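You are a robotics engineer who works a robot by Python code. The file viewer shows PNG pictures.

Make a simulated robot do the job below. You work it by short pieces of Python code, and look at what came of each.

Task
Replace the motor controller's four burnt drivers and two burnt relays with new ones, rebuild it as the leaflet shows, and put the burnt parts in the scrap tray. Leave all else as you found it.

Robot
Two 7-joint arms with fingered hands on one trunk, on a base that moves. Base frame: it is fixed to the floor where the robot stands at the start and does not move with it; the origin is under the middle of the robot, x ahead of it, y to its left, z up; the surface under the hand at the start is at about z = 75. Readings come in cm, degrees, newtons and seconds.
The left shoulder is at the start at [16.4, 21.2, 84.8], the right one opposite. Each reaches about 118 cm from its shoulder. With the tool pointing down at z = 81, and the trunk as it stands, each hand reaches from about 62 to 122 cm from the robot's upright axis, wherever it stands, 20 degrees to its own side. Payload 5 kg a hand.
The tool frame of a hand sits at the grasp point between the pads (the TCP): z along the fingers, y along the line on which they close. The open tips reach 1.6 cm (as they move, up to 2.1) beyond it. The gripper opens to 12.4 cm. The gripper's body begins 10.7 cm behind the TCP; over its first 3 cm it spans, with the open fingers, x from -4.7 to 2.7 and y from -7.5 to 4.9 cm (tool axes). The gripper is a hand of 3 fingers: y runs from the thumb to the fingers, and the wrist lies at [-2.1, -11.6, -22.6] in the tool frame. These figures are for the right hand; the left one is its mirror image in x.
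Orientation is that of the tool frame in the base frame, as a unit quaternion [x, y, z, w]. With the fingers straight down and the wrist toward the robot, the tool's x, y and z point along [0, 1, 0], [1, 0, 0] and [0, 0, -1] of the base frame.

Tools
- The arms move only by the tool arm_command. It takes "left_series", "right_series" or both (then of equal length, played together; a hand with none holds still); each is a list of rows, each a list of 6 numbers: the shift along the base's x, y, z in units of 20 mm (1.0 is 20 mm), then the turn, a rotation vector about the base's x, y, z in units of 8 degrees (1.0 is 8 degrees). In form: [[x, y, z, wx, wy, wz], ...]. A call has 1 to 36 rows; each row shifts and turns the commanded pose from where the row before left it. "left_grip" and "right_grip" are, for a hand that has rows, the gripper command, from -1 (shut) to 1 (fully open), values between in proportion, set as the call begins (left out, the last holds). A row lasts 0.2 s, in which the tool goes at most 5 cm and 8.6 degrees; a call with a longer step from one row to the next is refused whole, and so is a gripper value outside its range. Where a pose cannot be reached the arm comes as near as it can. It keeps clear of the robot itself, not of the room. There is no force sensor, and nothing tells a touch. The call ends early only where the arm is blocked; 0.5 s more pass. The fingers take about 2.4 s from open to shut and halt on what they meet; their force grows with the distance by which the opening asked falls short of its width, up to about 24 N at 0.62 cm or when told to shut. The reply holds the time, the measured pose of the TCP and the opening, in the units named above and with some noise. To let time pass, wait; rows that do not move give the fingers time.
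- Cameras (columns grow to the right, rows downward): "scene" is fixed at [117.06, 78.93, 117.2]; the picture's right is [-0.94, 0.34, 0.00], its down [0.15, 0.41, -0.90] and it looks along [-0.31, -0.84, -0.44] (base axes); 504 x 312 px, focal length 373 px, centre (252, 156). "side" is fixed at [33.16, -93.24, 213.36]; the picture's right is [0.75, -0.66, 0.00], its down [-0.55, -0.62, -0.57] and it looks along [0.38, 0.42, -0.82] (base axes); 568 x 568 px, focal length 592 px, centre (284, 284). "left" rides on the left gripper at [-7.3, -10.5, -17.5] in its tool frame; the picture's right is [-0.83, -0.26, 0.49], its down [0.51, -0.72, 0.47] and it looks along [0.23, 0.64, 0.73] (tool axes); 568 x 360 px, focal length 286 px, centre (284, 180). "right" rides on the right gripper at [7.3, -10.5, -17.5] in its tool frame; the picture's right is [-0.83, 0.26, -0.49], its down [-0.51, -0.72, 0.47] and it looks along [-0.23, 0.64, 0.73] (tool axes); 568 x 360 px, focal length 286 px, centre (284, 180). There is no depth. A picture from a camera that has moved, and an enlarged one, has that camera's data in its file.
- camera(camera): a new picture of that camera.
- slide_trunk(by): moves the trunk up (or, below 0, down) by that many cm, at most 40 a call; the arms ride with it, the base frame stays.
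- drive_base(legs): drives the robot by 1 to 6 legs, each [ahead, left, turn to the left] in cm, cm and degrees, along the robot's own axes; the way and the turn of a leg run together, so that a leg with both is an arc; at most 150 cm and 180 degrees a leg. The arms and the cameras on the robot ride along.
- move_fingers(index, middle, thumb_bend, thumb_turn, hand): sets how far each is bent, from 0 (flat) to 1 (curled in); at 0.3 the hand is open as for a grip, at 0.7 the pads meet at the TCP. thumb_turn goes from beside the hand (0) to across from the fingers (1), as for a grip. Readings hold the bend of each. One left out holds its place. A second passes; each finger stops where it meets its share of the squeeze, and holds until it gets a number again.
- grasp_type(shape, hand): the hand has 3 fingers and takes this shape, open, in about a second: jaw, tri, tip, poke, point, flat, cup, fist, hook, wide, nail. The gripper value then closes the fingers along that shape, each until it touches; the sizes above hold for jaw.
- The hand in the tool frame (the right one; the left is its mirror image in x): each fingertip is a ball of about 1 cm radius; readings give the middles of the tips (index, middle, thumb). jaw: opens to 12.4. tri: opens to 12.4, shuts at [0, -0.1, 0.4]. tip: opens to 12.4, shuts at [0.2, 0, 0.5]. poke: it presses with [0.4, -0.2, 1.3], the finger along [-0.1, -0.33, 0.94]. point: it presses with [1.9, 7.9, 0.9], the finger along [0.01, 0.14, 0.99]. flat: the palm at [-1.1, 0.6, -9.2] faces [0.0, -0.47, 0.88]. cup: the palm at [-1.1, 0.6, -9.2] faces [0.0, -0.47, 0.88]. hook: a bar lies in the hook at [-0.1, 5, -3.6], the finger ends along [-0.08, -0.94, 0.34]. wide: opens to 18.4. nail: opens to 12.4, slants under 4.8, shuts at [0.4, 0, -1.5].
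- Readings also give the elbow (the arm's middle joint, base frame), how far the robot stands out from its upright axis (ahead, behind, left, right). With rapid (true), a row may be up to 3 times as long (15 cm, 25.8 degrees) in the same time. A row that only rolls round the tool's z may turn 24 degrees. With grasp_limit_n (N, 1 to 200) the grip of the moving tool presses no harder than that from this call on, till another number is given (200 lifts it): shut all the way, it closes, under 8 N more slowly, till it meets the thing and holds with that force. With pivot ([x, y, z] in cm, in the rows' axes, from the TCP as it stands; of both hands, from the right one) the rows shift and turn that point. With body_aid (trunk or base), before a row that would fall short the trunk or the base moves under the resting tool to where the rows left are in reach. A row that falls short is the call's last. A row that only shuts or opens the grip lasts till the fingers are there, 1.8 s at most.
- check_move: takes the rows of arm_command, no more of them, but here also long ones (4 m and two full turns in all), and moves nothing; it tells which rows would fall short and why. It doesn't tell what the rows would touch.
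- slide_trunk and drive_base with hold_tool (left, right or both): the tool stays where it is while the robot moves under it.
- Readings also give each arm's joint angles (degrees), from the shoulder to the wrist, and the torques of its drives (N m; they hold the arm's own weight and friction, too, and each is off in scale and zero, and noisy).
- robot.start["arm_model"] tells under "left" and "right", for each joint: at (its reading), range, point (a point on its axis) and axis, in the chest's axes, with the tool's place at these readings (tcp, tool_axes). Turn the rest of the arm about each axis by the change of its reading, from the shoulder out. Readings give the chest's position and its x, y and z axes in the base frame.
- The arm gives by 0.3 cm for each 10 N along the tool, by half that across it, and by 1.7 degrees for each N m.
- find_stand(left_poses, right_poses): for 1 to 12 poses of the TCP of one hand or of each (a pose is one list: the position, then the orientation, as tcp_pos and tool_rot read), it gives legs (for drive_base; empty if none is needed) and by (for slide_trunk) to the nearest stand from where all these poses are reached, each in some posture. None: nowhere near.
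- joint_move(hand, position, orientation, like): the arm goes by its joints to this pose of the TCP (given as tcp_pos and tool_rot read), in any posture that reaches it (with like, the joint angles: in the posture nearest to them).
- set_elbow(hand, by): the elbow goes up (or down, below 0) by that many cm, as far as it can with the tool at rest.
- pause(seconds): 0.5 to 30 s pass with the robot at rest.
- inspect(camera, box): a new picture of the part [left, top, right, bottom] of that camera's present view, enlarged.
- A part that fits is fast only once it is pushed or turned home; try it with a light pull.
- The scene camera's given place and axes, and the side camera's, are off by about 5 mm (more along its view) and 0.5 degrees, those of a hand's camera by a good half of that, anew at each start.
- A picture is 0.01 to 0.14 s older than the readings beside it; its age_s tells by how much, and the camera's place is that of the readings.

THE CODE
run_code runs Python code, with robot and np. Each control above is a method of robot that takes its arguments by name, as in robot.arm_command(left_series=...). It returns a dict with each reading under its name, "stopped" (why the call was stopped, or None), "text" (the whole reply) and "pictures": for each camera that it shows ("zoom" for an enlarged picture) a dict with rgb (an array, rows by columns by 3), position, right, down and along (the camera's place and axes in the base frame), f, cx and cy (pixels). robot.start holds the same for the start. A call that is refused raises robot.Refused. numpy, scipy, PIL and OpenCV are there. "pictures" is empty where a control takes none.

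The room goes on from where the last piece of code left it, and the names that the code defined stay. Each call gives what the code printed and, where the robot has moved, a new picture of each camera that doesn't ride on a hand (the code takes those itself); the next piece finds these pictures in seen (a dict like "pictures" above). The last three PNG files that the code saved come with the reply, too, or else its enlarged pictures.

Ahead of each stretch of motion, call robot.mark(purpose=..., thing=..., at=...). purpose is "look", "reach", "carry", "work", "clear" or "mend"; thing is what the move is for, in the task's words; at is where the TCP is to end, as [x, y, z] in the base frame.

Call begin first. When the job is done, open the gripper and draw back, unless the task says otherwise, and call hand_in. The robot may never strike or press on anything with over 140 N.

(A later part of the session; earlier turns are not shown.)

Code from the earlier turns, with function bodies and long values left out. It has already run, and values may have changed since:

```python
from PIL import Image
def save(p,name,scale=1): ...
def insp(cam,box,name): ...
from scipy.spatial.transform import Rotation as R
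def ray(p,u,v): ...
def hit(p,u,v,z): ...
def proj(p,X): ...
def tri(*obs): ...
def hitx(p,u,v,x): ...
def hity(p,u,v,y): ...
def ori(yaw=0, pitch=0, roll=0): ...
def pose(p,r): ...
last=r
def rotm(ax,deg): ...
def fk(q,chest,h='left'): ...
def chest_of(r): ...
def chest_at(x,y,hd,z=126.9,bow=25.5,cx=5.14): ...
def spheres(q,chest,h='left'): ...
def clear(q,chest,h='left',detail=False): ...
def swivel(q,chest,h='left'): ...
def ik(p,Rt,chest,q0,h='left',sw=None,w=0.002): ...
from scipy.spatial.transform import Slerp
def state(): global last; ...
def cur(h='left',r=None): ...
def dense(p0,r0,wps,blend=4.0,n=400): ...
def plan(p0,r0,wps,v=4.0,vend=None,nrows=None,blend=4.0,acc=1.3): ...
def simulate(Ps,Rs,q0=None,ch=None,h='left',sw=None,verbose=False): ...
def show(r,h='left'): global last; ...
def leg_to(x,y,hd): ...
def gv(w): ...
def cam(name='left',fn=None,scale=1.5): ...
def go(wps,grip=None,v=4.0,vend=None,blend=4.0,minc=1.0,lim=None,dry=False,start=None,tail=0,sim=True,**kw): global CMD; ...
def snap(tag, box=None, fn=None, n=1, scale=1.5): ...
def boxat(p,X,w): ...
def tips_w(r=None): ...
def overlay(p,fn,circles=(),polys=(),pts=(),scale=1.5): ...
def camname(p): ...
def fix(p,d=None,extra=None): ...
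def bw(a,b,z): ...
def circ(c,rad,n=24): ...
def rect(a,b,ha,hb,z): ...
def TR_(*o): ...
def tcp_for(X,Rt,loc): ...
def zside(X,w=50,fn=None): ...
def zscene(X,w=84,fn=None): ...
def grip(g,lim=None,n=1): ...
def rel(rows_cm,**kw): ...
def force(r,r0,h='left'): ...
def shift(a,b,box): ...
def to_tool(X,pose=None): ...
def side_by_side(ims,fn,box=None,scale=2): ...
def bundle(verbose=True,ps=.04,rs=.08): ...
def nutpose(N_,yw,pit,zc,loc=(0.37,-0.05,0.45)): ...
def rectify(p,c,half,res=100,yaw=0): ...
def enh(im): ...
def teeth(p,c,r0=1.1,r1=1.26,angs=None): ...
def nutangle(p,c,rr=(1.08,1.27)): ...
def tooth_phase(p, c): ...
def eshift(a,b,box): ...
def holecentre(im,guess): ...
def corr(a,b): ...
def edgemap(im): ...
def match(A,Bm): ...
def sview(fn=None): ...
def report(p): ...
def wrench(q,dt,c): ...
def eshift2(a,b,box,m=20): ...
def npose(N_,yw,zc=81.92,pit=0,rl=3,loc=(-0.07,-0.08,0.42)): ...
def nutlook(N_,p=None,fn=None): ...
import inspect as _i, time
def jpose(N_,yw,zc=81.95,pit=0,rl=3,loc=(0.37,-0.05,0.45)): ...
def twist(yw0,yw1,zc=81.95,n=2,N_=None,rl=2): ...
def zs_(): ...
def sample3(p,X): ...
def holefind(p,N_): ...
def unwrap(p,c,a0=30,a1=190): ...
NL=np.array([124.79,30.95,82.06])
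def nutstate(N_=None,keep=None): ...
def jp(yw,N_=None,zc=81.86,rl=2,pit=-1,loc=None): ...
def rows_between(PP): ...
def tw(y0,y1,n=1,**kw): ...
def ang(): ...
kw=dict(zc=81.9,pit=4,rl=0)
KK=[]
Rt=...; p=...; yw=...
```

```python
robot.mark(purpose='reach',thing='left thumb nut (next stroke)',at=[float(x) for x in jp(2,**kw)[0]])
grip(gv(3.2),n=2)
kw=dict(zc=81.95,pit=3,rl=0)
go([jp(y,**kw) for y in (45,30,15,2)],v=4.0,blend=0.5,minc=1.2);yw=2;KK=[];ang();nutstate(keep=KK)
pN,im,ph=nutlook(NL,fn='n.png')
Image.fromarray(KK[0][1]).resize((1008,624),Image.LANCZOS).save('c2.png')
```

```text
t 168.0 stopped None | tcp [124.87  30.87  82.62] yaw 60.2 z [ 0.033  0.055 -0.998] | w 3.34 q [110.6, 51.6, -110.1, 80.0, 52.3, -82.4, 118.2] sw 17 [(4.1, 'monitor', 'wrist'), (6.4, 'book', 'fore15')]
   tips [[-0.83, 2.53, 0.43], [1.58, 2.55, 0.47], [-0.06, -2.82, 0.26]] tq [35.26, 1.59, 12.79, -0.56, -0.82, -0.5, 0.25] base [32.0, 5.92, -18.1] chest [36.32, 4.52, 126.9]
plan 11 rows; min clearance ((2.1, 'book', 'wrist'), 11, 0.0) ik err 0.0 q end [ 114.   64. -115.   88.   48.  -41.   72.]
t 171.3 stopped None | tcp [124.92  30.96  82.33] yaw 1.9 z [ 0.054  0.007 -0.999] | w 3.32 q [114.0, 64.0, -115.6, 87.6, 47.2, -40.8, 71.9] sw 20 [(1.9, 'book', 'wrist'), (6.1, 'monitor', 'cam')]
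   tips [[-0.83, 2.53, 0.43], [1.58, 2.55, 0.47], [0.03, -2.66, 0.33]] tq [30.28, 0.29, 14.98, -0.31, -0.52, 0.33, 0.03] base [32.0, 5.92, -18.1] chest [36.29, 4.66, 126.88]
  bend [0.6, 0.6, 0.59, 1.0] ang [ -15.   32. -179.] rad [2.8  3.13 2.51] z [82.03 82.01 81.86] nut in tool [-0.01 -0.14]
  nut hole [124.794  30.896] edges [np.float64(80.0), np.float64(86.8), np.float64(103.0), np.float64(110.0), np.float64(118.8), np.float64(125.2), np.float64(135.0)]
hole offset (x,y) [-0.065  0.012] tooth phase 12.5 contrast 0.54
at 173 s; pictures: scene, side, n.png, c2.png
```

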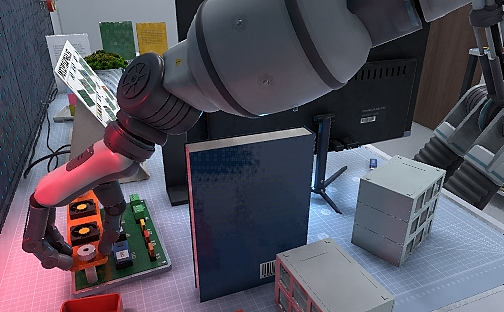

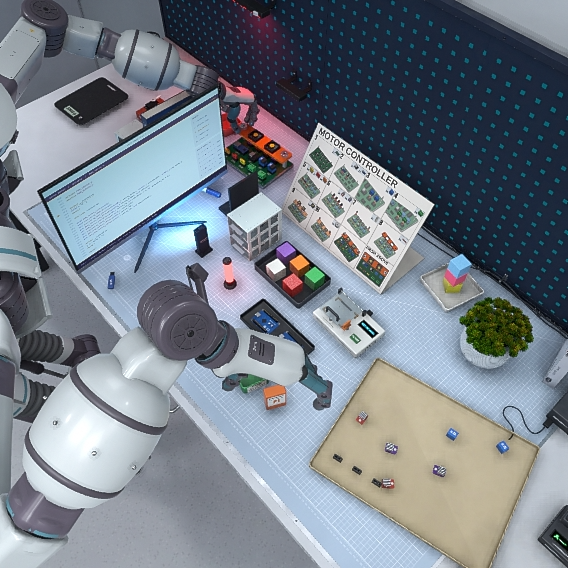

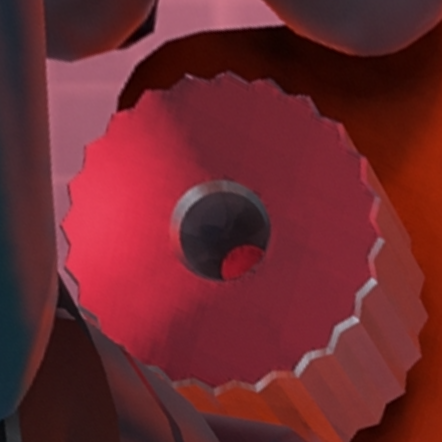

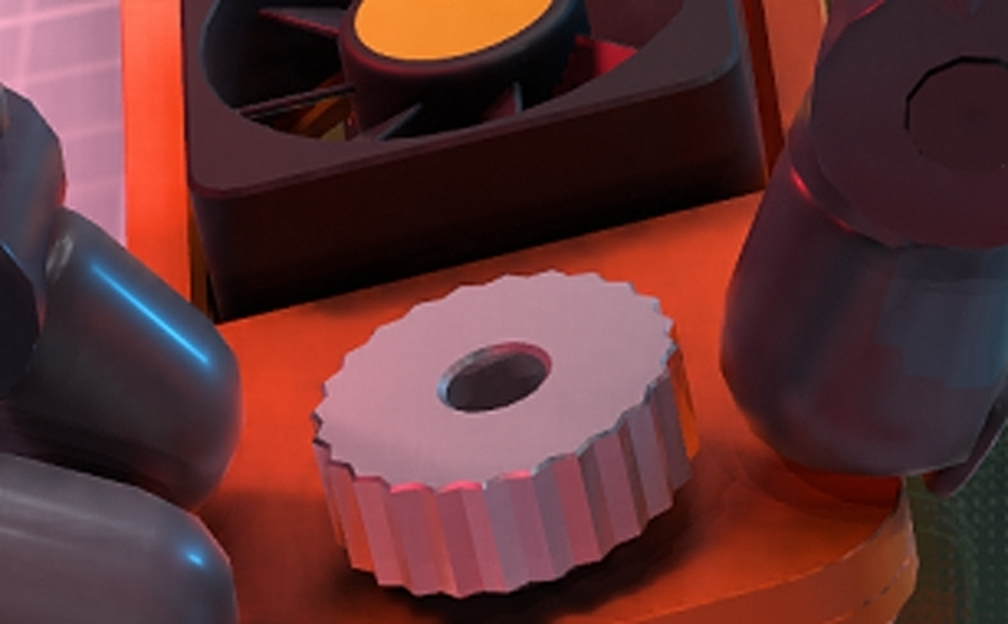

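```python
def orbit_poses(N_,yw,zc,tip,a0,a1,rc=2.0,extra=0.3,step=22.5,pit=0,rl=0,rise=0.0):
    Rt=ori(yw,pit,rl);n=int(round(abs(a1-a0)/step));out=[]
    for i,a in enumerate(np.linspace(a0,a1,n+1)):
        d=abs((a-(yw+180)+180)%360-180);r_=rc+extra*np.clip((d-95)/45,0,1)
        X=np.array([N_[0]+r_*np.cos(np.radians(a)),N_[1]+r_*np.sin(np.radians(a)),zc+rise*i/n]);out.append((tcp_for(X,Rt,tip),Rt))
    return out
NRr=np.array([126.2,12.25,82.09])
for N_,yws in ((NL,(10,20,30,40)),(NRr,(-70,-60,-50,-40,-30))):
  for y_ in yws:
    PP=orbit_poses(N_,y_,82.0,(0,-2.8,0.32),0,360);q=np.array(last['left_joint angles']);res=[]
    if N_ is NRr:
        for t in np.linspace(0,1,8):q,e=ik(cur()[0]*(1-t)+PP[0][0]*t,ori(2*(1-t)+y_*t),chest_of(last),q,'left')
    for p,Rt in PP:
        q,e=ik(p,Rt,chest_of(last),q,'left');res.append((clear(q,chest_of(last),'left',True)[0],round(e,2)))
    print(N_[1],y_,sorted(res)[:3],max(x[1] for x in res),round(swivel(q,chest_of(last),'left')))
```

```text
30.95 10 [((2.8, 'book', 'wrist'), 0.0), ((2.8, 'book', 'wrist'), 0.0), ((3.0, 'book', 'wrist'), 0.0)] 0.0 21
30.95 20 [((3.6, 'book', 'wrist'), 0.0), ((3.7, 'book', 'wrist'), 0.0), ((3.8, 'book', 'wrist'), 0.0)] 0.0 20
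30.95 30 [((4.5, 'book', 'fore5'), 0.0), ((4.5, 'book', 'fore5'), 0.0), ((4.5, 'lamp1', 'hand'), 0.0)] 0.0 20
30.95 40 [((5.0, 'lamp1', 'hand'), 0.0), ((5.1, 'book', 'fore5'), 0.0), ((5.1, 'lamp1', 'hand'), 0.0)] 0.0 20
12.25 -70 [((2.9, 'lamp1', 'hand'), 0.0), ((2.9, 'lamp1', 'hand'), 0.0), ((2.9, 'lamp1', 'hand'), 0.0)] 0.0 5
12.25 -60 [((2.8, 'lamp1', 'hand'), 0.0), ((2.8, 'lamp1', 'hand'), 0.0), ((3.1, 'lamp1', 'hand'), 0.0)] 0.0 8
12.25 -50 [((2.3, 'lamp1', 'hand'), 0.0), ((2.3, 'lamp1', 'hand'), 0.0), ((2.5, 'lamp1', 'hand'), 0.0)] 0.0 11
12.25 -40 [((1.7, 'lamp1', 'hand'), 0.0), ((1.9, 'lamp1', 'hand'), 0.0), ((2.0, 'lamp1', 'hand'), 0.0)] 0.0 16
12.25 -30 [((1.2, 'lamp1', 'hand'), 0.0), ((1.5, 'lamp1', 'hand'), 0.0), ((1.6, 'lamp1', 'hand'), 0.0)] 0.0 19
at 173 s; pictures: none, as the robot has not moved
```

```python
TH=(0.0,-2.68,0.32)
PP=orbit_poses(NL,18,82.0,TH,198,558)
robot.mark(purpose='work',thing='left thumb nut (spin off)',at=[float(x) for x in PP[-1][0]])
p0,R0_=cur()
pre,_,_=plan(p0,R0_,[PP[0]],v=3.0,vend=1.0)
r=robot.arm_command(left_series=pre+rows_between(PP));show(r);ang();KK=[];nutstate(keep=KK)
Image.fromarray(KK[0][1]).resize((1008,624),Image.LANCZOS).save('c2.png')
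```

```text
t 178.4 stopped None | tcp [125.38  32.07  82.16] yaw 19.1 z [ 0.005  0.007 -1.   ] | w 3.32 q [113.3, 61.1, -113.9, 85.5, 49.1, -53.2, 84.2] sw 19 [(4.0, 'book', 'hand'), (7.8, 'lamp1', 'hand')]
   tips [[-0.67, 2.9, 0.5], [1.64, 2.51, 0.4], [-0.01, -2.72, 0.46]] tq [35.2, -13.38, 20.02, 8.03, 0.42, 3.7, 0.33] base [31.99, 5.94, -18.0] chest [36.28, 4.77, 126.91]
  bend [0.58, 0.6, 0.6, 1.0] ang [ 22.  55. 174.] rad [3.83 4.25 1.99] z [81.68 81.78 81.68] nut in tool [-0.87 -0.92]
  nut hole [124.752  31.181] edges []
at 178 s; pictures: scene, side, c2.png
```

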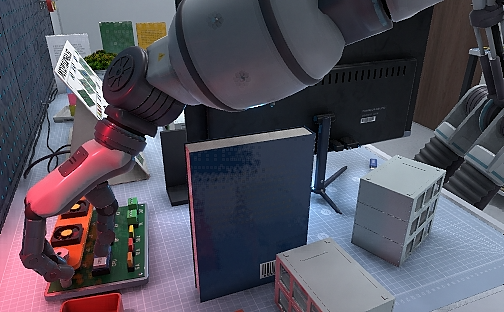

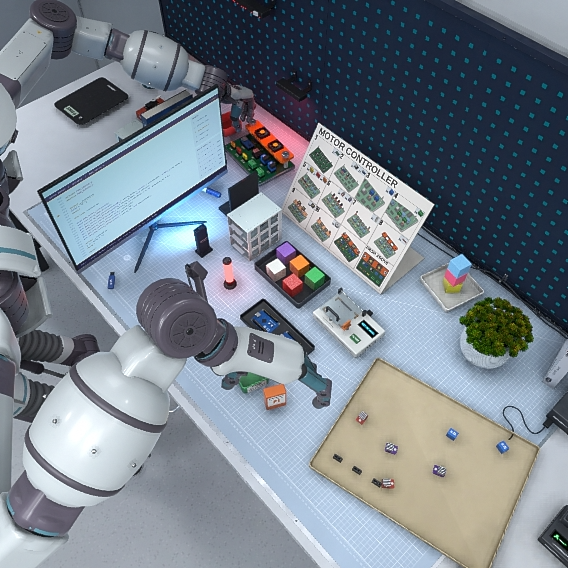

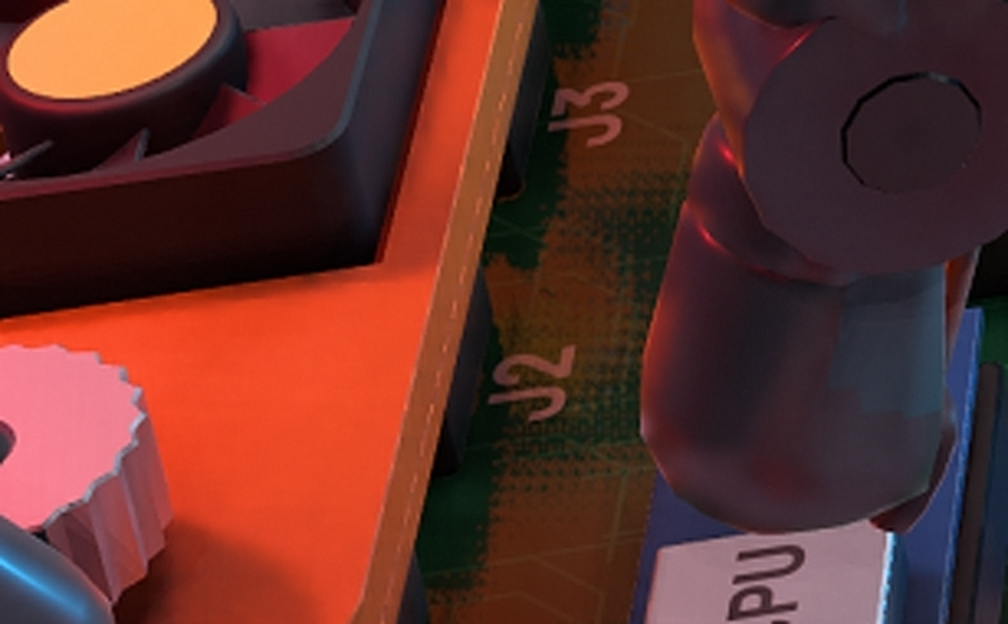

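```python
pL=snap('full',fn='l.png')
zscene(np.array([124,26,80.]),150,'c.png');zside(np.array([122,22,79.]),100,'s.png')
```

```text
at 178 s; pictures: l.png, c.png, s.png
```

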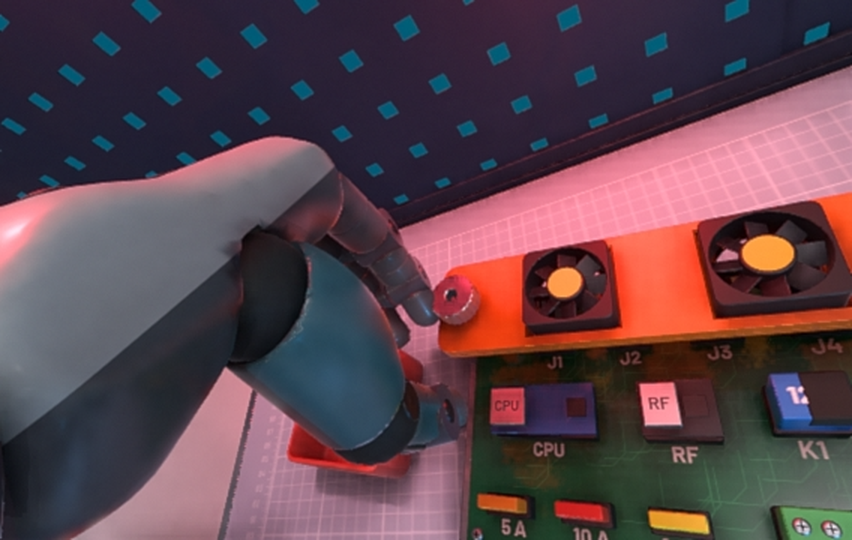

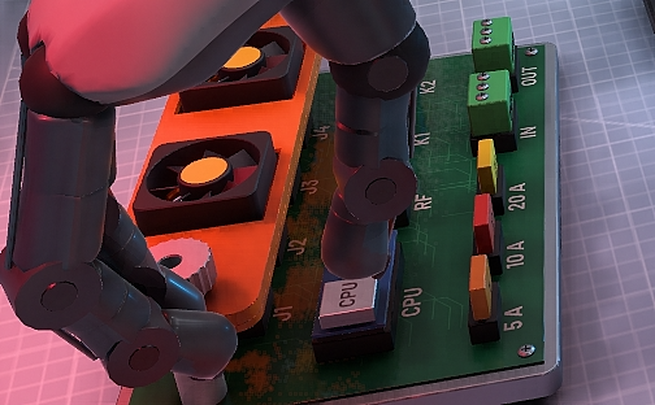

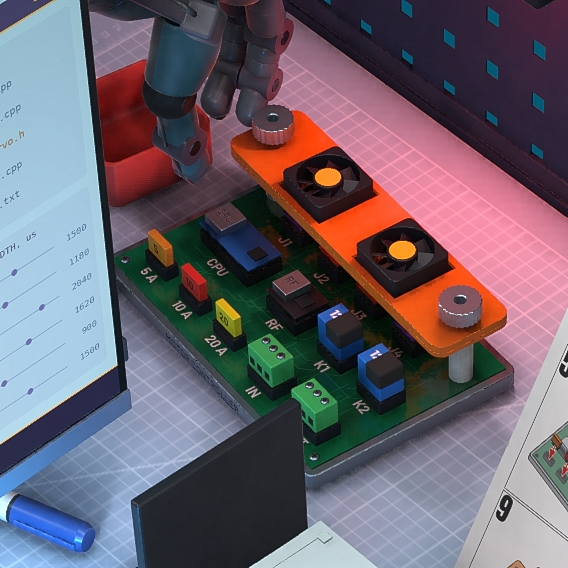

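```python
p0,R0_=cur();Rt=ori(18,0,0)
robot.mark(purpose='mend',thing='motor controller (get clear of it)',at=[float(x) for x in p0+[0.5,0.2,4]])
# rows count from the commanded pose, which lies 0.9 cm to the right of the hand
rel([(0,0.6,0.1),(0,0.6,0.6),(0.2,0,1.4),(0.3,-0.2,1.4),(0,0,0.6)])
pL=snap('full',fn='l.png')
pc=zscene(np.array([125,24,80.]),150,'c.png');ps=zside(np.array([123,22,79.]),100,'s.png')
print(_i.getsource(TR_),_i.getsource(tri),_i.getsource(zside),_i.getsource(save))
```

```text
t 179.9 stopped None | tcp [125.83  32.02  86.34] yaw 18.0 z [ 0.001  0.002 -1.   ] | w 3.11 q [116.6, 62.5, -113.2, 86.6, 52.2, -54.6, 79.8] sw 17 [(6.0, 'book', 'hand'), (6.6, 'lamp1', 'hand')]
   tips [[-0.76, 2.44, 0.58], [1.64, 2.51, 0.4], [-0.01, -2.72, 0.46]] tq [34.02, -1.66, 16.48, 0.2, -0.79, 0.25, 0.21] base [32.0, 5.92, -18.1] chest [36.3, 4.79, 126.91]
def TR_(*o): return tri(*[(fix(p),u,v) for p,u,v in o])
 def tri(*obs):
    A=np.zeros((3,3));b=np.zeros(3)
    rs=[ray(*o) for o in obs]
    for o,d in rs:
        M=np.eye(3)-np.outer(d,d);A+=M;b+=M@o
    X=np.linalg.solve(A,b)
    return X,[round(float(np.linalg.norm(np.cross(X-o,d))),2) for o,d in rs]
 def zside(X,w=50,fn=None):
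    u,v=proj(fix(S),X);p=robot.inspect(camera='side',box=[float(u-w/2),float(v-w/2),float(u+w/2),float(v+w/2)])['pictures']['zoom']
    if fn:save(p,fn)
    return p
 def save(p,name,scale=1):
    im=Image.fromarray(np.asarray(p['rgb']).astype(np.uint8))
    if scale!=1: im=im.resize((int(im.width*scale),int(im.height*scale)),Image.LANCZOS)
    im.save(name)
at 180 s; pictures: scene, side, l.png, c.png, s.png
```

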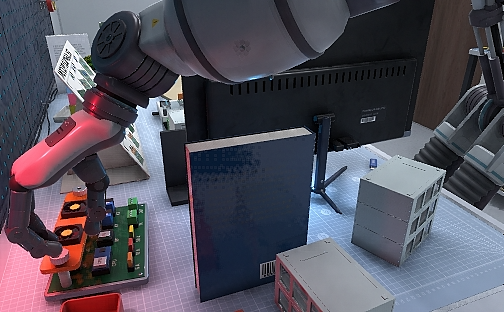

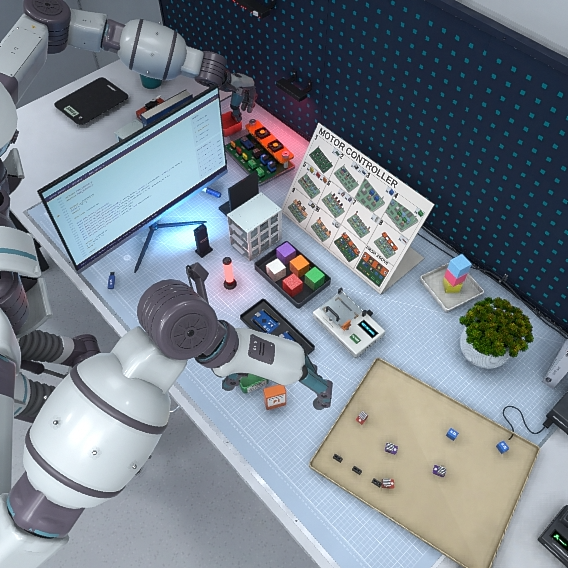

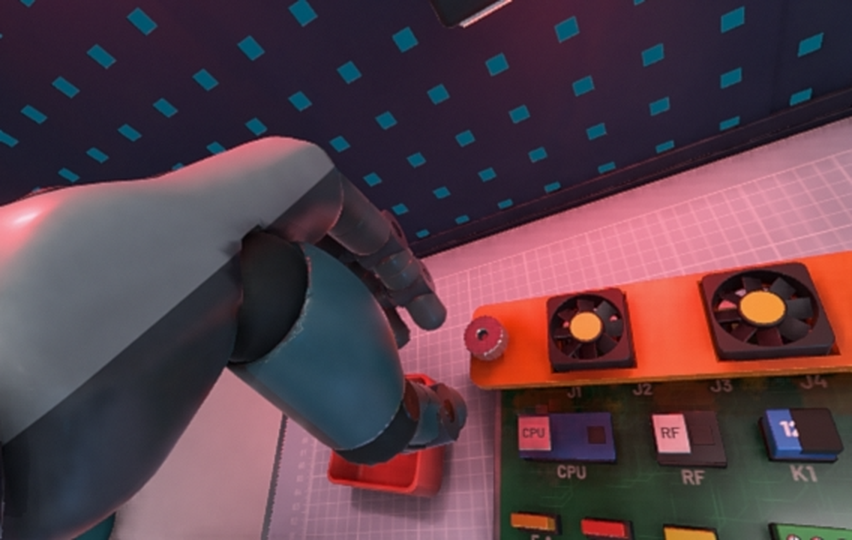

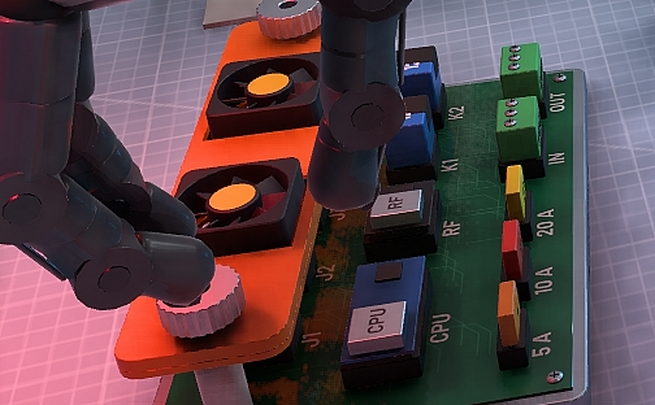

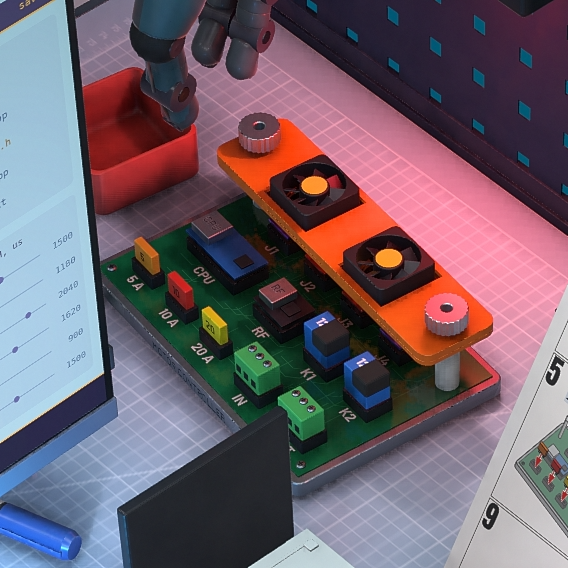

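```python
a=hit(fix(ps),259,126,82.07);b=hit(fix(ps),446,308,82.09);print(a,b)
def findnut(p,guess):
    c,im=holefind(fix(p),guess);return c
for g,nm in ((a,'L'),(b,'R')):
    z=zside(g,40);print(nm,'side',findnut(z,g))
    try:
        pf=snap('full');u,v=proj(fix(pf),g)
        if 20<u<548 and 20<v<340:
            z=snap('N',boxat(pf,g,95));print(nm,'hand',findnut(z,g))
    except Exception as e:print(e)
z=zscene(b,60);print('R scene',findnut(z,b))
print(np.degrees(np.arctan2(-(a-b)[0],(a-b)[1])),np.linalg.norm(a-b))
```

```text
[128.441  30.539  82.07 ] [126.476  11.815  82.09 ]
L side [128.468  30.546  82.07 ]
L hand [128.295  30.565  82.07 ]
R side [126.514  11.8    82.09 ]
R scene [126.518  11.773  82.09 ]
-5.992665495802552 18.825974379830598
at 180 s; pictures: 467_zoom.png, 468_zoom.png, 470_zoom.png
```

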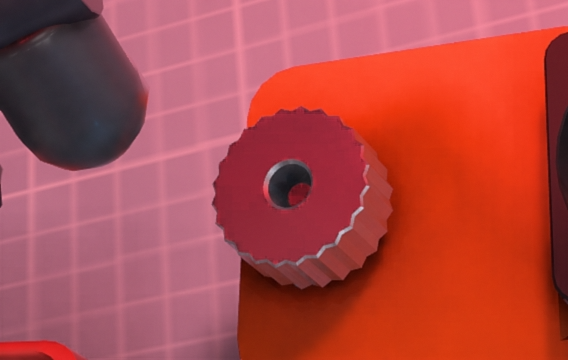

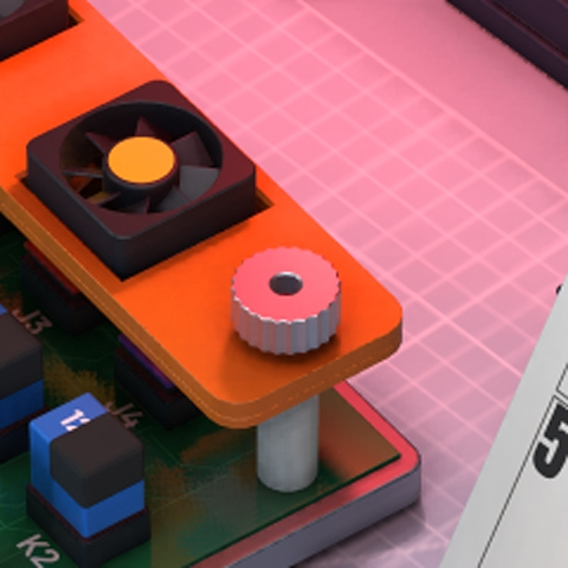

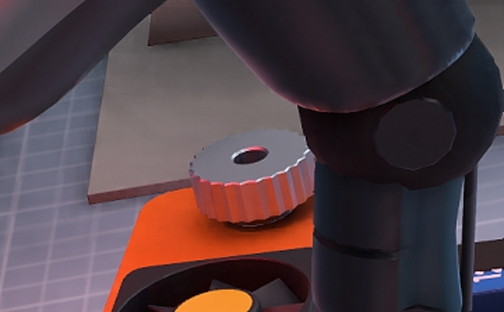

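```python
NL=np.array([128.38,30.57,82.07]);NR=np.array([126.5,11.8,82.09])
def sweep(N_,y0,ys,ch=None,q0=None,sw=None,**kw_):
    ch=ch or chest_of(last);q=np.array(last['left_joint angles'] if q0 is None else q0,float);out={}
    p0,R0c=cur();P=jp(y0,N_,**kw_)
    for t in np.linspace(0,1,10):q,e=ik(p0*(1-t)+P[0]*t,Slerp([0,1],R.concatenate([R0c,P[1]]))(t),ch,q,'left',sw=sw)
    qs=q.copy()
    for seq in ([y for y in ys if y>=y0],[y for y in ys if y<y0][::-1]):
        q=qs.copy()
        for y in seq:
            p,Rt=jp(y,N_,**kw_);q,e=ik(p,Rt,ch,q,'left',sw=sw);out[y]=(clear(q,ch,'left',True)[0],round(e,1),round(swivel(q,ch,'left')),q.round(0))
    return out
for N_,y0 in ((NL,0),(NR,-40)):
    o=sweep(N_,y0,list(range(-170,101,10)),zc=81.95,pit=3,rl=0,sw=20)
    for y in sorted(o):print(y,o[y])
```

```text
-170 ((1.7, 'wall', 'wrist'), 5.3, 20, array([ 105.,   25., -122.,    9.,  132., -108., -170.]))
-160 ((1.8, 'wall', 'wrist'), 5.2, 20, array([ 104.,   27., -120.,    9.,  136., -107., -161.]))
-150 ((2.0, 'wall', 'wrist'), 4.9, 20, array([ 104.,   28., -118.,    9.,  139., -105., -152.]))
-140 ((2.2, 'wall', 'wrist'), 4.4, 20, array([ 104.,   29., -116.,    9.,  143., -102., -144.]))
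-130 ((2.5, 'wall', 'wrist'), 3.6, 20, array([ 103.,   31., -115.,    9.,  147.,  -99., -136.]))
-120 ((2.9, 'wall', 'wrist'), 2.6, 20, array([ 103.,   32., -114.,    9.,  150.,  -96., -128.]))
-110 ((3.2, 'wall', 'wrist'), 1.4, 20, array([ 102.,   32., -112.,    9.,  153.,  -93., -121.]))
-100 ((3.5, 'wall', 'wrist'), 0.0, 20, array([ 101.,   33., -108.,    9.,  151.,  -89., -113.]))
-90 ((4.1, 'lamp1', 'hand'), 0.0, 20, array([ 104.,   45., -105.,   32.,  147.,  -73.,  -99.]))
-80 ((4.0, 'lamp1', 'hand'), 0.0, 20, array([ 105.,   50., -106.,   43.,  147.,  -62.,  -89.]))
-70 ((3.7, 'lamp1', 'hand'), 0.0, 20, array([ 106.,   54., -107.,   51.,  144.,  -52.,  -79.]))
-60 ((2.7, 'book', 'cam'), 0.0, 20, array([ 107.,   57., -108.,   58.,  139.,  -42.,  -66.]))
-50 ((2.2, 'book', 'cam'), 0.0, 20, array([ 108.,   59., -109.,   64.,  131.,  -34.,  -50.]))
-40 ((3.1, 'book', 'cam'), 0.0, 20, array([ 110.,   61., -110.,   69.,  117.,  -28.,  -29.]))
-30 ((3.3, 'lamp1', 'hand'), 0.0, 20, array([ 111.,   62., -111.,   73.,   97.,  -25.,   -2.]))
-20 ((3.2, 'book', 'wrist'), 0.0, 20, array([ 111.,   62., -112.,   76.,   77.,  -26.,   25.]))
-10 ((2.7, 'book', 'wrist'), 0.0, 20, array([ 112.,   62., -113.,   79.,   62.,  -31.,   48.]))
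0 ((3.2, 'book', 'wrist'), 0.0, 20, array([ 113.,   61., -114.,   81.,   53.,  -38.,   64.]))
10 ((4.0, 'book', 'fore5'), 0.0, 20, array([ 113.,   59., -114.,   81.,   49.,  -45.,   77.]))
20 ((4.7, 'lamp1', 'hand'), 0.0, 20, array([ 113.,   57., -114.,   81.,   47.,  -53.,   87.]))
30 ((4.7, 'lamp1', 'hand'), 0.0, 20, array([ 113.,   55., -114.,   80.,   48.,  -60.,   95.]))
40 ((4.6, 'lamp1', 'hand'), 0.0, 20, array([ 113.,   53., -114.,   78.,   50.,  -66.,  102.]))
50 ((4.6, 'lamp1', 'hand'), 0.0, 20, array([ 112.,   50., -113.,   75.,   53.,  -73.,  109.]))
60 ((3.2, 'lamp1', 'cam'), 0.0, 20, array([ 112.,   47., -113.,   72.,   56.,  -78.,  115.]))
70 ((0.9, 'lamp1', 'cam'), 0.0, 20, array([ 111.,   45., -112.,   67.,   60.,  -83.,  120.]))
80 ((-1.2, 'lamp1', 'cam'), 0.0, 20, array([ 110.,   42., -111.,   62.,   64.,  -88.,  125.]))
90 ((-2.2, 'lamp1', 'cam'), 0.0, 20, array([ 109.,   39., -111.,   55.,   68.,  -92.,  130.]))
100 ((-2.2, 'lamp1', 'cam'), 0.0, 20, array([ 108.,   35., -110.,   48.,   72.,  -96.,  134.]))
-170 ((-4.8, 'monitor', 'upper'), 4.3, 20, array([ 105.,   14., -124.,    9.,  138., -107., -159.]))
-160 ((-4.0, 'monitor', 'elbow'), 3.9, 20, array([ 105.,   16., -121.,    9.,  141., -105., -150.]))
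-150 ((-3.3, 'monitor', 'elbow'), 3.3, 20, array([ 104.,   17., -119.,    9.,  145., -102., -142.]))
-140 ((-2.5, 'monitor', 'elbow'), 2.4, 20, array([ 104.,   18., -118.,    9.,  148.,  -99., -134.]))
-130 ((-1.8, 'monitor', 'elbow'), 1.4, 20, array([ 104.,   19., -116.,    9.,  151.,  -96., -126.]))
-120 ((-1.0, 'lamp1', 'hand'), 0.1, 20, array([ 103.,   20., -113.,    9.,  151.,  -92., -118.]))
-110 ((-0.0, 'lamp1', 'hand'), 0.0, 20, array([ 105.,   31., -108.,   30.,  147.,  -78., -105.]))
-100 ((1.4, 'lamp1', 'hand'), 0.0, 20, array([ 107.,   36., -108.,   41.,  147.,  -67.,  -95.]))
-90 ((2.8, 'lamp1', 'hand'), 0.0, 20, array([ 108.,   40., -109.,   49.,  145.,  -57.,  -85.]))
-80 ((4.4, 'lamp1', 'hand'), 0.0, 20, array([ 109.,   44., -110.,   57.,  142.,  -47.,  -74.]))
-70 ((5.0, 'lamp1', 'hand'), 0.0, 20, array([ 110.,   46., -111.,   63.,  136.,  -39.,  -60.]))
-60 ((4.5, 'monitor', 'cam'), 0.0, 20, array([ 111.,   48., -112.,   68.,  126.,  -31.,  -43.]))
-50 ((3.6, 'monitor', 'cam'), 0.0, 20, array([ 112.,   50., -113.,   73.,  109.,  -26.,  -19.]))
-40 ((3.7, 'monitor', 'cam'), 0.0, 20, array([ 112.,   50., -113.,   77.,   88.,  -25.,    9.]))
-30 ((3.8, 'monitor', 'fore5'), 0.0, 20, array([ 113.,   50., -114.,   80.,   69.,  -28.,   35.]))
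-20 ((1.9, 'monitor', 'fore5'), 0.0, 20, array([ 113.,   50., -115.,   82.,   56.,  -34.,   56.]))
-10 ((0.3, 'monitor', 'fore5'), 0.0, 20, array([ 114.,   48., -115.,   83.,   50.,  -41.,   70.]))
0 ((-1.3, 'monitor', 'fore9'), 0.0, 20, array([ 114.,   47., -115.,   84.,   47.,  -48.,   81.]))
10 ((-2.6, 'monitor', 'fore9'), 0.0, 20, array([ 114.,   45., -115.,   83.,   46.,  -56.,   91.]))
20 ((-3.6, 'monitor', 'fore15'), 0.0, 20, array([ 114.,   43., -115.,   82.,   48.,  -63.,   99.]))
30 ((-5.7, 'monitor', 'fore15'), 0.0, 20, array([ 113.,   40., -115.,   80.,   50.,  -69.,  106.]))
40 ((-5.9, 'monitor', 'fore15'), 0.0, 20, array([ 113.,   37., -114.,   77.,   53.,  -75.,  112.]))
50 ((-7.3, 'monitor', 'fore19'), 0.0, 20, array([ 113.,   35., -114.,   73.,   57.,  -81.,  118.]))
60 ((-6.5, 'monitor', 'fore19'), 0.0, 20, array([ 112.,   32., -113.,   68.,   61.,  -85.,  123.]))
70 ((-7.3, 'monitor', 'fore23'), 0.0, 20, array([ 111.,   29., -113.,   63.,   65.,  -90.,  128.]))
80 ((-6.1, 'monitor', 'fore23'), 0.0, 20, array([ 110.,   26., -112.,   57.,   69.,  -94.,  133.]))
90 ((-4.4, 'monitor', 'fore23'), 0.0, 20, array([ 109.,   23., -112.,   50.,   74.,  -97.,  137.]))
100 ((-5.0, 'monitor', 'fore30'), 0.0, 20, array([ 108.,   20., -111.,   42.,   78., -101.,  141.]))
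at 180 s; pictures: none, as the robot has not moved
```

```python
def loop_poses(N_,yw,zc,tip,a0,a1,ax=1.72,ayp=2.2,ayn=2.5,step=22.5,pit=0,rl=0,rise=0.0):
    # a: angle about the nut in the hand's own frame; 180 = pad side, 270 = -x_tool side, 0 = nail side
    Rt=ori(yw,pit,rl);n=max(1,int(round(abs(a1-a0)/step)));out=[];Rz=rotm([0,0,1],yw)
    for i,a in enumerate(np.radians(np.linspace(a0,a1,n+1))):
        d=Rz@np.array([(ayn if np.cos(a)>0 else ayp)*np.cos(a),ax*np.sin(a),0])
        out.append((tcp_for(np.array([N_[0],N_[1],zc+rise*i/n])+d,Rt,tip),Rt))
    return out
for N_,yws in ((NL,(20,30,40,50,60)),(NR,(-80,-70,-60,-50))):
  for y_ in yws:
   for pit in (0,8):
    PP=loop_poses(N_,y_,82.3,(0,-2.7,0.35),0,360,pit=pit);q=np.array(last['left_joint angles']);res=[]
    for t in np.linspace(0,1,8):q,e=ik(cur()[0]*(1-t)+PP[0][0]*t,ori(18*(1-t)+y_*t),chest_of(last),q,'left',sw=18)
    for p,Rt in PP:
        q,e=ik(p,Rt,chest_of(last),q,'left',sw=18);res+=clear(q,chest_of(last),'left',True)
    d={}
    for c_,n_,m_ in sorted(res):d.setdefault((n_,m_),c_)
    print(N_[1],y_,pit,list(d.items())[:4],round(e,2))
```

```text
30.57 20 0 [(('lamp1', 'hand'), 1.5), (('wall', 'hand'), 1.7), (('book', 'fore5'), 5.1), (('book', 'fore9'), 5.6)] 0.0
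30.57 20 8 [(('lamp1', 'hand'), 2.1), (('wall', 'hand'), 2.9), (('book', 'fore5'), 3.5), (('book', 'fore9'), 4.3)] 0.0
30.57 30 0 [(('lamp1', 'hand'), 2.1), (('wall', 'hand'), 2.3), (('book', 'fore15'), 5.7), (('book', 'fore9'), 5.7)] 0.0
30.57 30 8 [(('lamp1', 'hand'), 2.3), (('wall', 'hand'), 3.4), (('book', 'fore15'), 4.6), (('book', 'fore5'), 4.6)] 0.0
30.57 40 0 [(('lamp1', 'hand'), 2.5), (('wall', 'hand'), 3.1), (('lamp1', 'cam'), 3.3), (('book', 'fore15'), 5.7)] 0.0
30.57 40 8 [(('lamp1', 'hand'), 2.7), (('wall', 'hand'), 4.0), (('book', 'fore15'), 4.6), (('monitor', 'wrist'), 5.1)] 0.0
30.57 50 0 [(('lamp1', 'cam'), 1.6), (('lamp1', 'hand'), 3.3), (('wall', 'hand'), 4.0), (('book', 'fore15'), 5.7)] 0.0
30.57 50 8 [(('lamp1', 'hand'), 2.8), (('lamp1', 'cam'), 2.9), (('book', 'fore15'), 4.8), (('wall', 'hand'), 4.8)] 0.0
30.57 60 0 [(('lamp1', 'cam'), 0.1), (('wall', 'hand'), 5.0), (('book', 'fore15'), 5.8), (('monitor', 'fore15'), 6.8)] 0.0
30.57 60 8 [(('lamp1', 'cam'), 0.9), (('monitor', 'fore15'), 4.6), (('book', 'fore15'), 5.2), (('monitor', 'fore9'), 5.2)] 0.0
11.8 -80 0 [(('lamp1', 'hand'), 2.1), (('leaf1', 'hand'), 2.5), (('leaf2', 'hand'), 3.4), (('monitor', 'fore19'), 4.3)] 0.0
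11.8 -80 8 [(('lamp1', 'hand'), 2.3), (('leaf1', 'hand'), 3.7), (('leaf2', 'hand'), 4.3), (('book', 'fore15'), 5.0)] 0.0
11.8 -70 0 [(('lamp1', 'hand'), 2.9), (('leaf1', 'hand'), 3.0), (('leaf2', 'hand'), 4.4), (('monitor', 'fore19'), 4.4)] 0.0
11.8 -70 8 [(('lamp1', 'hand'), 3.1), (('leaf1', 'hand'), 4.1), (('book', 'fore15'), 4.7), (('monitor', 'cam'), 4.7)] 0.0
11.8 -60 0 [(('lamp1', 'hand'), 3.0), (('leaf1', 'hand'), 3.9), (('monitor', 'fore15'), 4.3), (('monitor', 'cam'), 4.5)] 0.0
11.8 -60 8 [(('lamp1', 'hand'), 2.9), (('monitor', 'cam'), 3.3), (('leaf1', 'hand'), 4.7), (('book', 'fore15'), 4.8)] 0.0
11.8 -50 0 [(('lamp1', 'hand'), 2.5), (('monitor', 'fore15'), 3.7), (('monitor', 'cam'), 4.4), (('leaf1', 'hand'), 4.8)] 0.0
11.8 -50 8 [(('monitor', 'cam'), 2.5), (('lamp1', 'hand'), 2.7), (('book', 'fore15'), 5.0), (('monitor', 'fore15'), 5.3)] 0.0
at 180 s; pictures: none, as the robot has not moved
```

```python
TH=(0.0,-2.7,0.33);LK=dict(pit=4)
PP=loop_poses(NL,38,82.35,TH,180,540,ayp=2.3,**LK);p,Rt=PP[0]
robot.mark(purpose='reach',thing='left thumb nut',at=[float(x) for x in p])
go([(p+[0,0,2.5],Rt),(p,Rt)],v=2.5,vend=0.4,blend=1.5);r0=last;ang();KK=[];c0=nutstate(keep=KK)
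pN,im,ph=nutlook(NL,fn='n.png')
Image.fromarray(KK[0][1]).resize((1008,624),Image.LANCZOS).save('c2.png')
```

```text
plan 7 rows; min clearance ((4.7, 'lamp1', 'hand'), 6, 0.0) ik err 0.0 q end [ 112.   54. -113.   79.   48.  -66.  101.]
t 181.8 stopped None | tcp [128.79  30.8   82.65] yaw 38.0 z [ 0.055  0.035 -0.998] | w 3.23 q [113.9, 53.9, -114.5, 79.6, 48.5, -65.1, 101.9] sw 20 [(4.8, 'lamp1', 'hand'), (5.9, 'book', 'fore15')]
   tips [[-0.83, 2.57, 0.6], [1.64, 2.51, 0.4], [-0.01, -2.72, 0.46]] tq [37.03, 1.15, 15.37, -0.59, -1.2, -0.29, 0.17] base [32.0, 5.91, -18.1] chest [36.36, 4.59, 126.6]
  bend [0.6, 0.6, 0.6, 1.0] ang [  22.   66. -140.] rad [3.2  3.38 2.22] z [82.22 82.4  82.01] nut in tool [ 0.07 -0.5 ]
  nut hole [128.403  30.482] edges [np.float64(84.2), np.float64(99.2), np.float64(107.0), np.float64(114.2), np.float64(123.0), np.float64(129.2), np.float64(139.2)]
hole offset (x,y) [-0.031 -0.031] tooth phase 1.75 contrast 0.48
at 182 s; pictures: scene, side, n.png, c2.png
```

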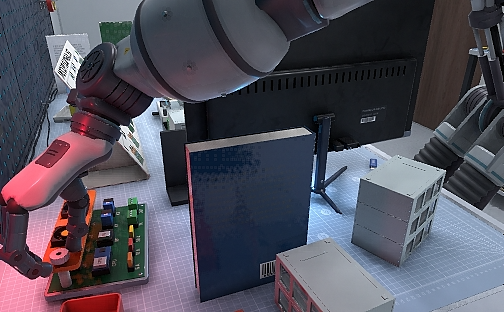

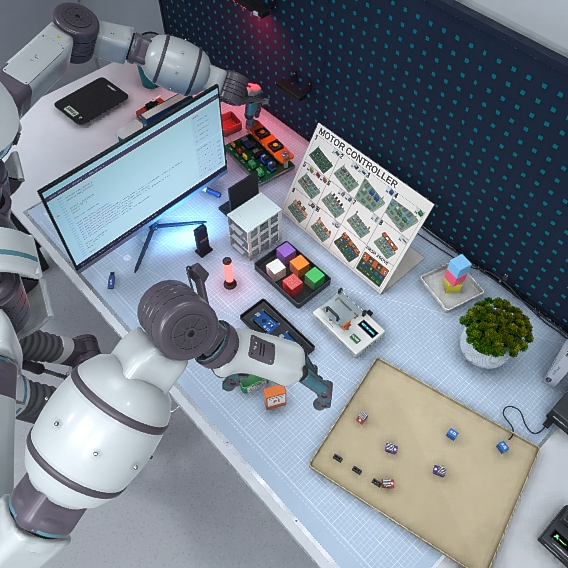

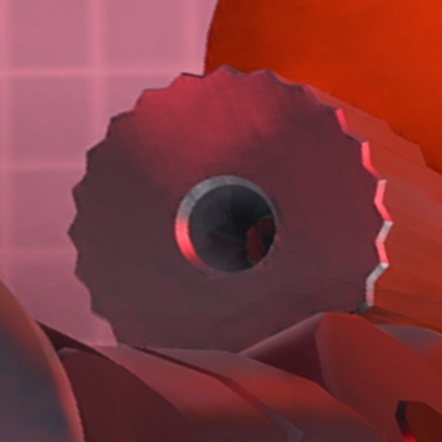

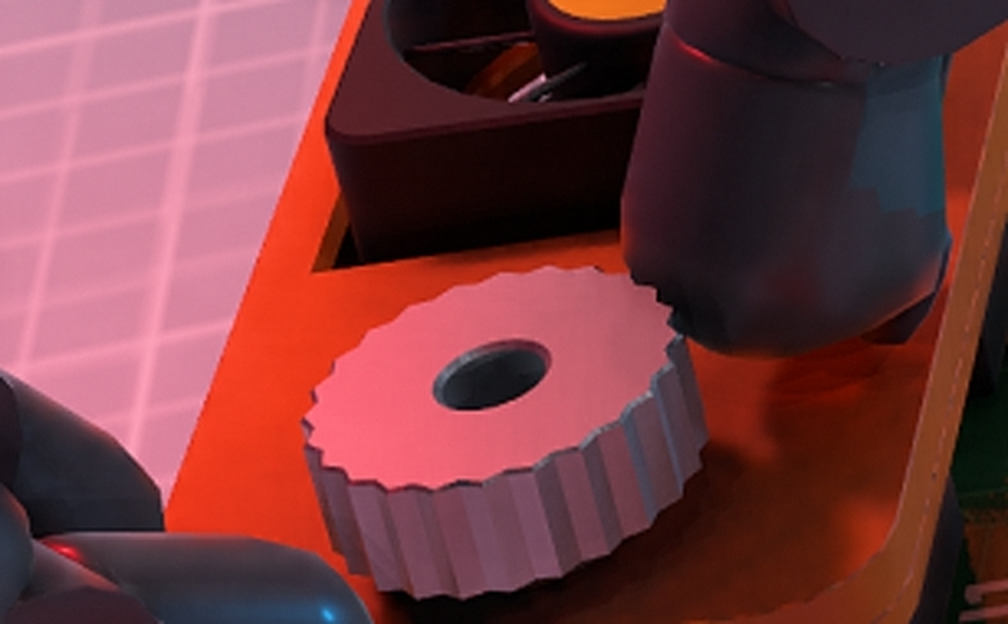

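```python
NL=np.array([128.39,30.54,82.07])
robot.mark(purpose='work',thing='left thumb nut (spin off)',at=[float(x) for x in PP[8][0]])
PP=loop_poses(NL,38,82.35,TH,180,540,ayp=2.3,**LK)
rows=rows_between(PP);rows[0][2]+=0.1
for a_,b_ in ((0,3),(3,5),(5,8)):
    r=robot.arm_command(left_series=rows[a_:b_]);show(r);ang();F=force(r,r0);print('  cmd',PP[b_][0].round(2),'F',F.round(1));c=nutstate(keep=KK)
    if np.linalg.norm(F)>12:break
Image.fromarray(np.hstack([k_[1] for k_ in KK[1:]])).save('c2.png')
```

```text
t 182.8 stopped None | tcp [130.77  30.33  82.89] yaw 38.2 z [ 0.056  0.033 -0.998] | w 3.32 q [113.2, 51.7, -113.3, 75.2, 50.0, -64.1, 99.4] sw 20 [(2.7, 'lamp1', 'hand'), (5.3, 'wall', 'hand')]
   tips [[-0.83, 2.57, 0.6], [1.64, 2.51, 0.4], [-0.13, -2.95, 0.34]] tq [39.21, 3.04, 14.49, -2.79, -1.4, -0.66, 0.18] base [32.0, 5.92, -18.1] chest [36.37, 4.59, 126.6]
  bend [0.6, 0.6, 0.59, 1.0] ang [  9.  38. -86.] rad [5.   4.27 2.13] z [82.46 82.64 82.36] nut in tool [ 1.64 -1.79]
  cmd [130.78  30.39  82.87] F [0.5 2.1 1.1]
  nut hole [128.405  30.482] edges [np.float64(99.4), np.float64(107.2), np.float64(114.4), np.float64(123.2), np.float64(129.4), np.float64(139.2)]
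t 183.6 stopped None | tcp [132.49  31.52  83.04] yaw 38.3 z [ 0.057  0.035 -0.998] | w 3.05 q [112.6, 51.2, -112.7, 71.9, 50.8, -62.6, 97.3] sw 20 [(2.6, 'lamp1', 'hand'), (3.8, 'wall', 'hand')]
   tips [[-0.83, 2.57, 0.6], [1.64, 2.51, 0.4], [-0.2, -2.25, 0.29]] tq [37.75, 2.15, 13.56, -2.95, -1.05, -0.92, -0.12] base [32.01, 5.92, -18.1] chest [36.42, 4.66, 126.69]
  bend [0.6, 0.6, 0.61, 1.0] ang [ 16.  37. -13.] rad [6.94 6.36 2.54] z [82.62 82.79 82.6 ] nut in tool [ 1.78 -3.88]
  cmd [132.23  31.52  82.87] F [-1.4  2.3  0.2]
  nut hole [128.405  30.478] edges [np.float64(99.4), np.float64(107.2), np.float64(114.4), np.float64(123.2), np.float64(129.4), np.float64(139.4)]
t 184.7 stopped None | tcp [132.55  33.96  82.9 ] yaw 38.1 z [ 0.059  0.035 -0.998] | w 3.26 q [112.6, 52.4, -113.5, 71.1, 51.1, -60.8, 96.0] sw 21 [(3.6, 'wall', 'hand'), (4.5, 'lamp1', 'hand')]
   tips [[-0.83, 2.57, 0.6], [1.64, 2.51, 0.4], [0.07, -2.71, 0.24]] tq [39.3, -0.17, 14.67, -1.88, -1.06, -0.07, 0.19] base [32.0, 5.92, -18.1] chest [36.39, 4.66, 126.67]
  bend [0.6, 0.6, 0.59, 1.0] ang [33. 51. 42.] rad [8.02 8.11 2.7 ] z [82.49 82.66 82.47] nut in tool [-0.12 -5.43]
  cmd [132.46  33.72  82.87] F [ 0.8 -0.4  0.3]
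  nut hole [128.402  30.486] edges [np.float64(84.4), np.float64(99.4), np.float64(107.2), np.float64(114.4), np.float64(123.2), np.float64(129.4), np.float64(139.2)]
at 185 s; pictures: scene, side, c2.png
```

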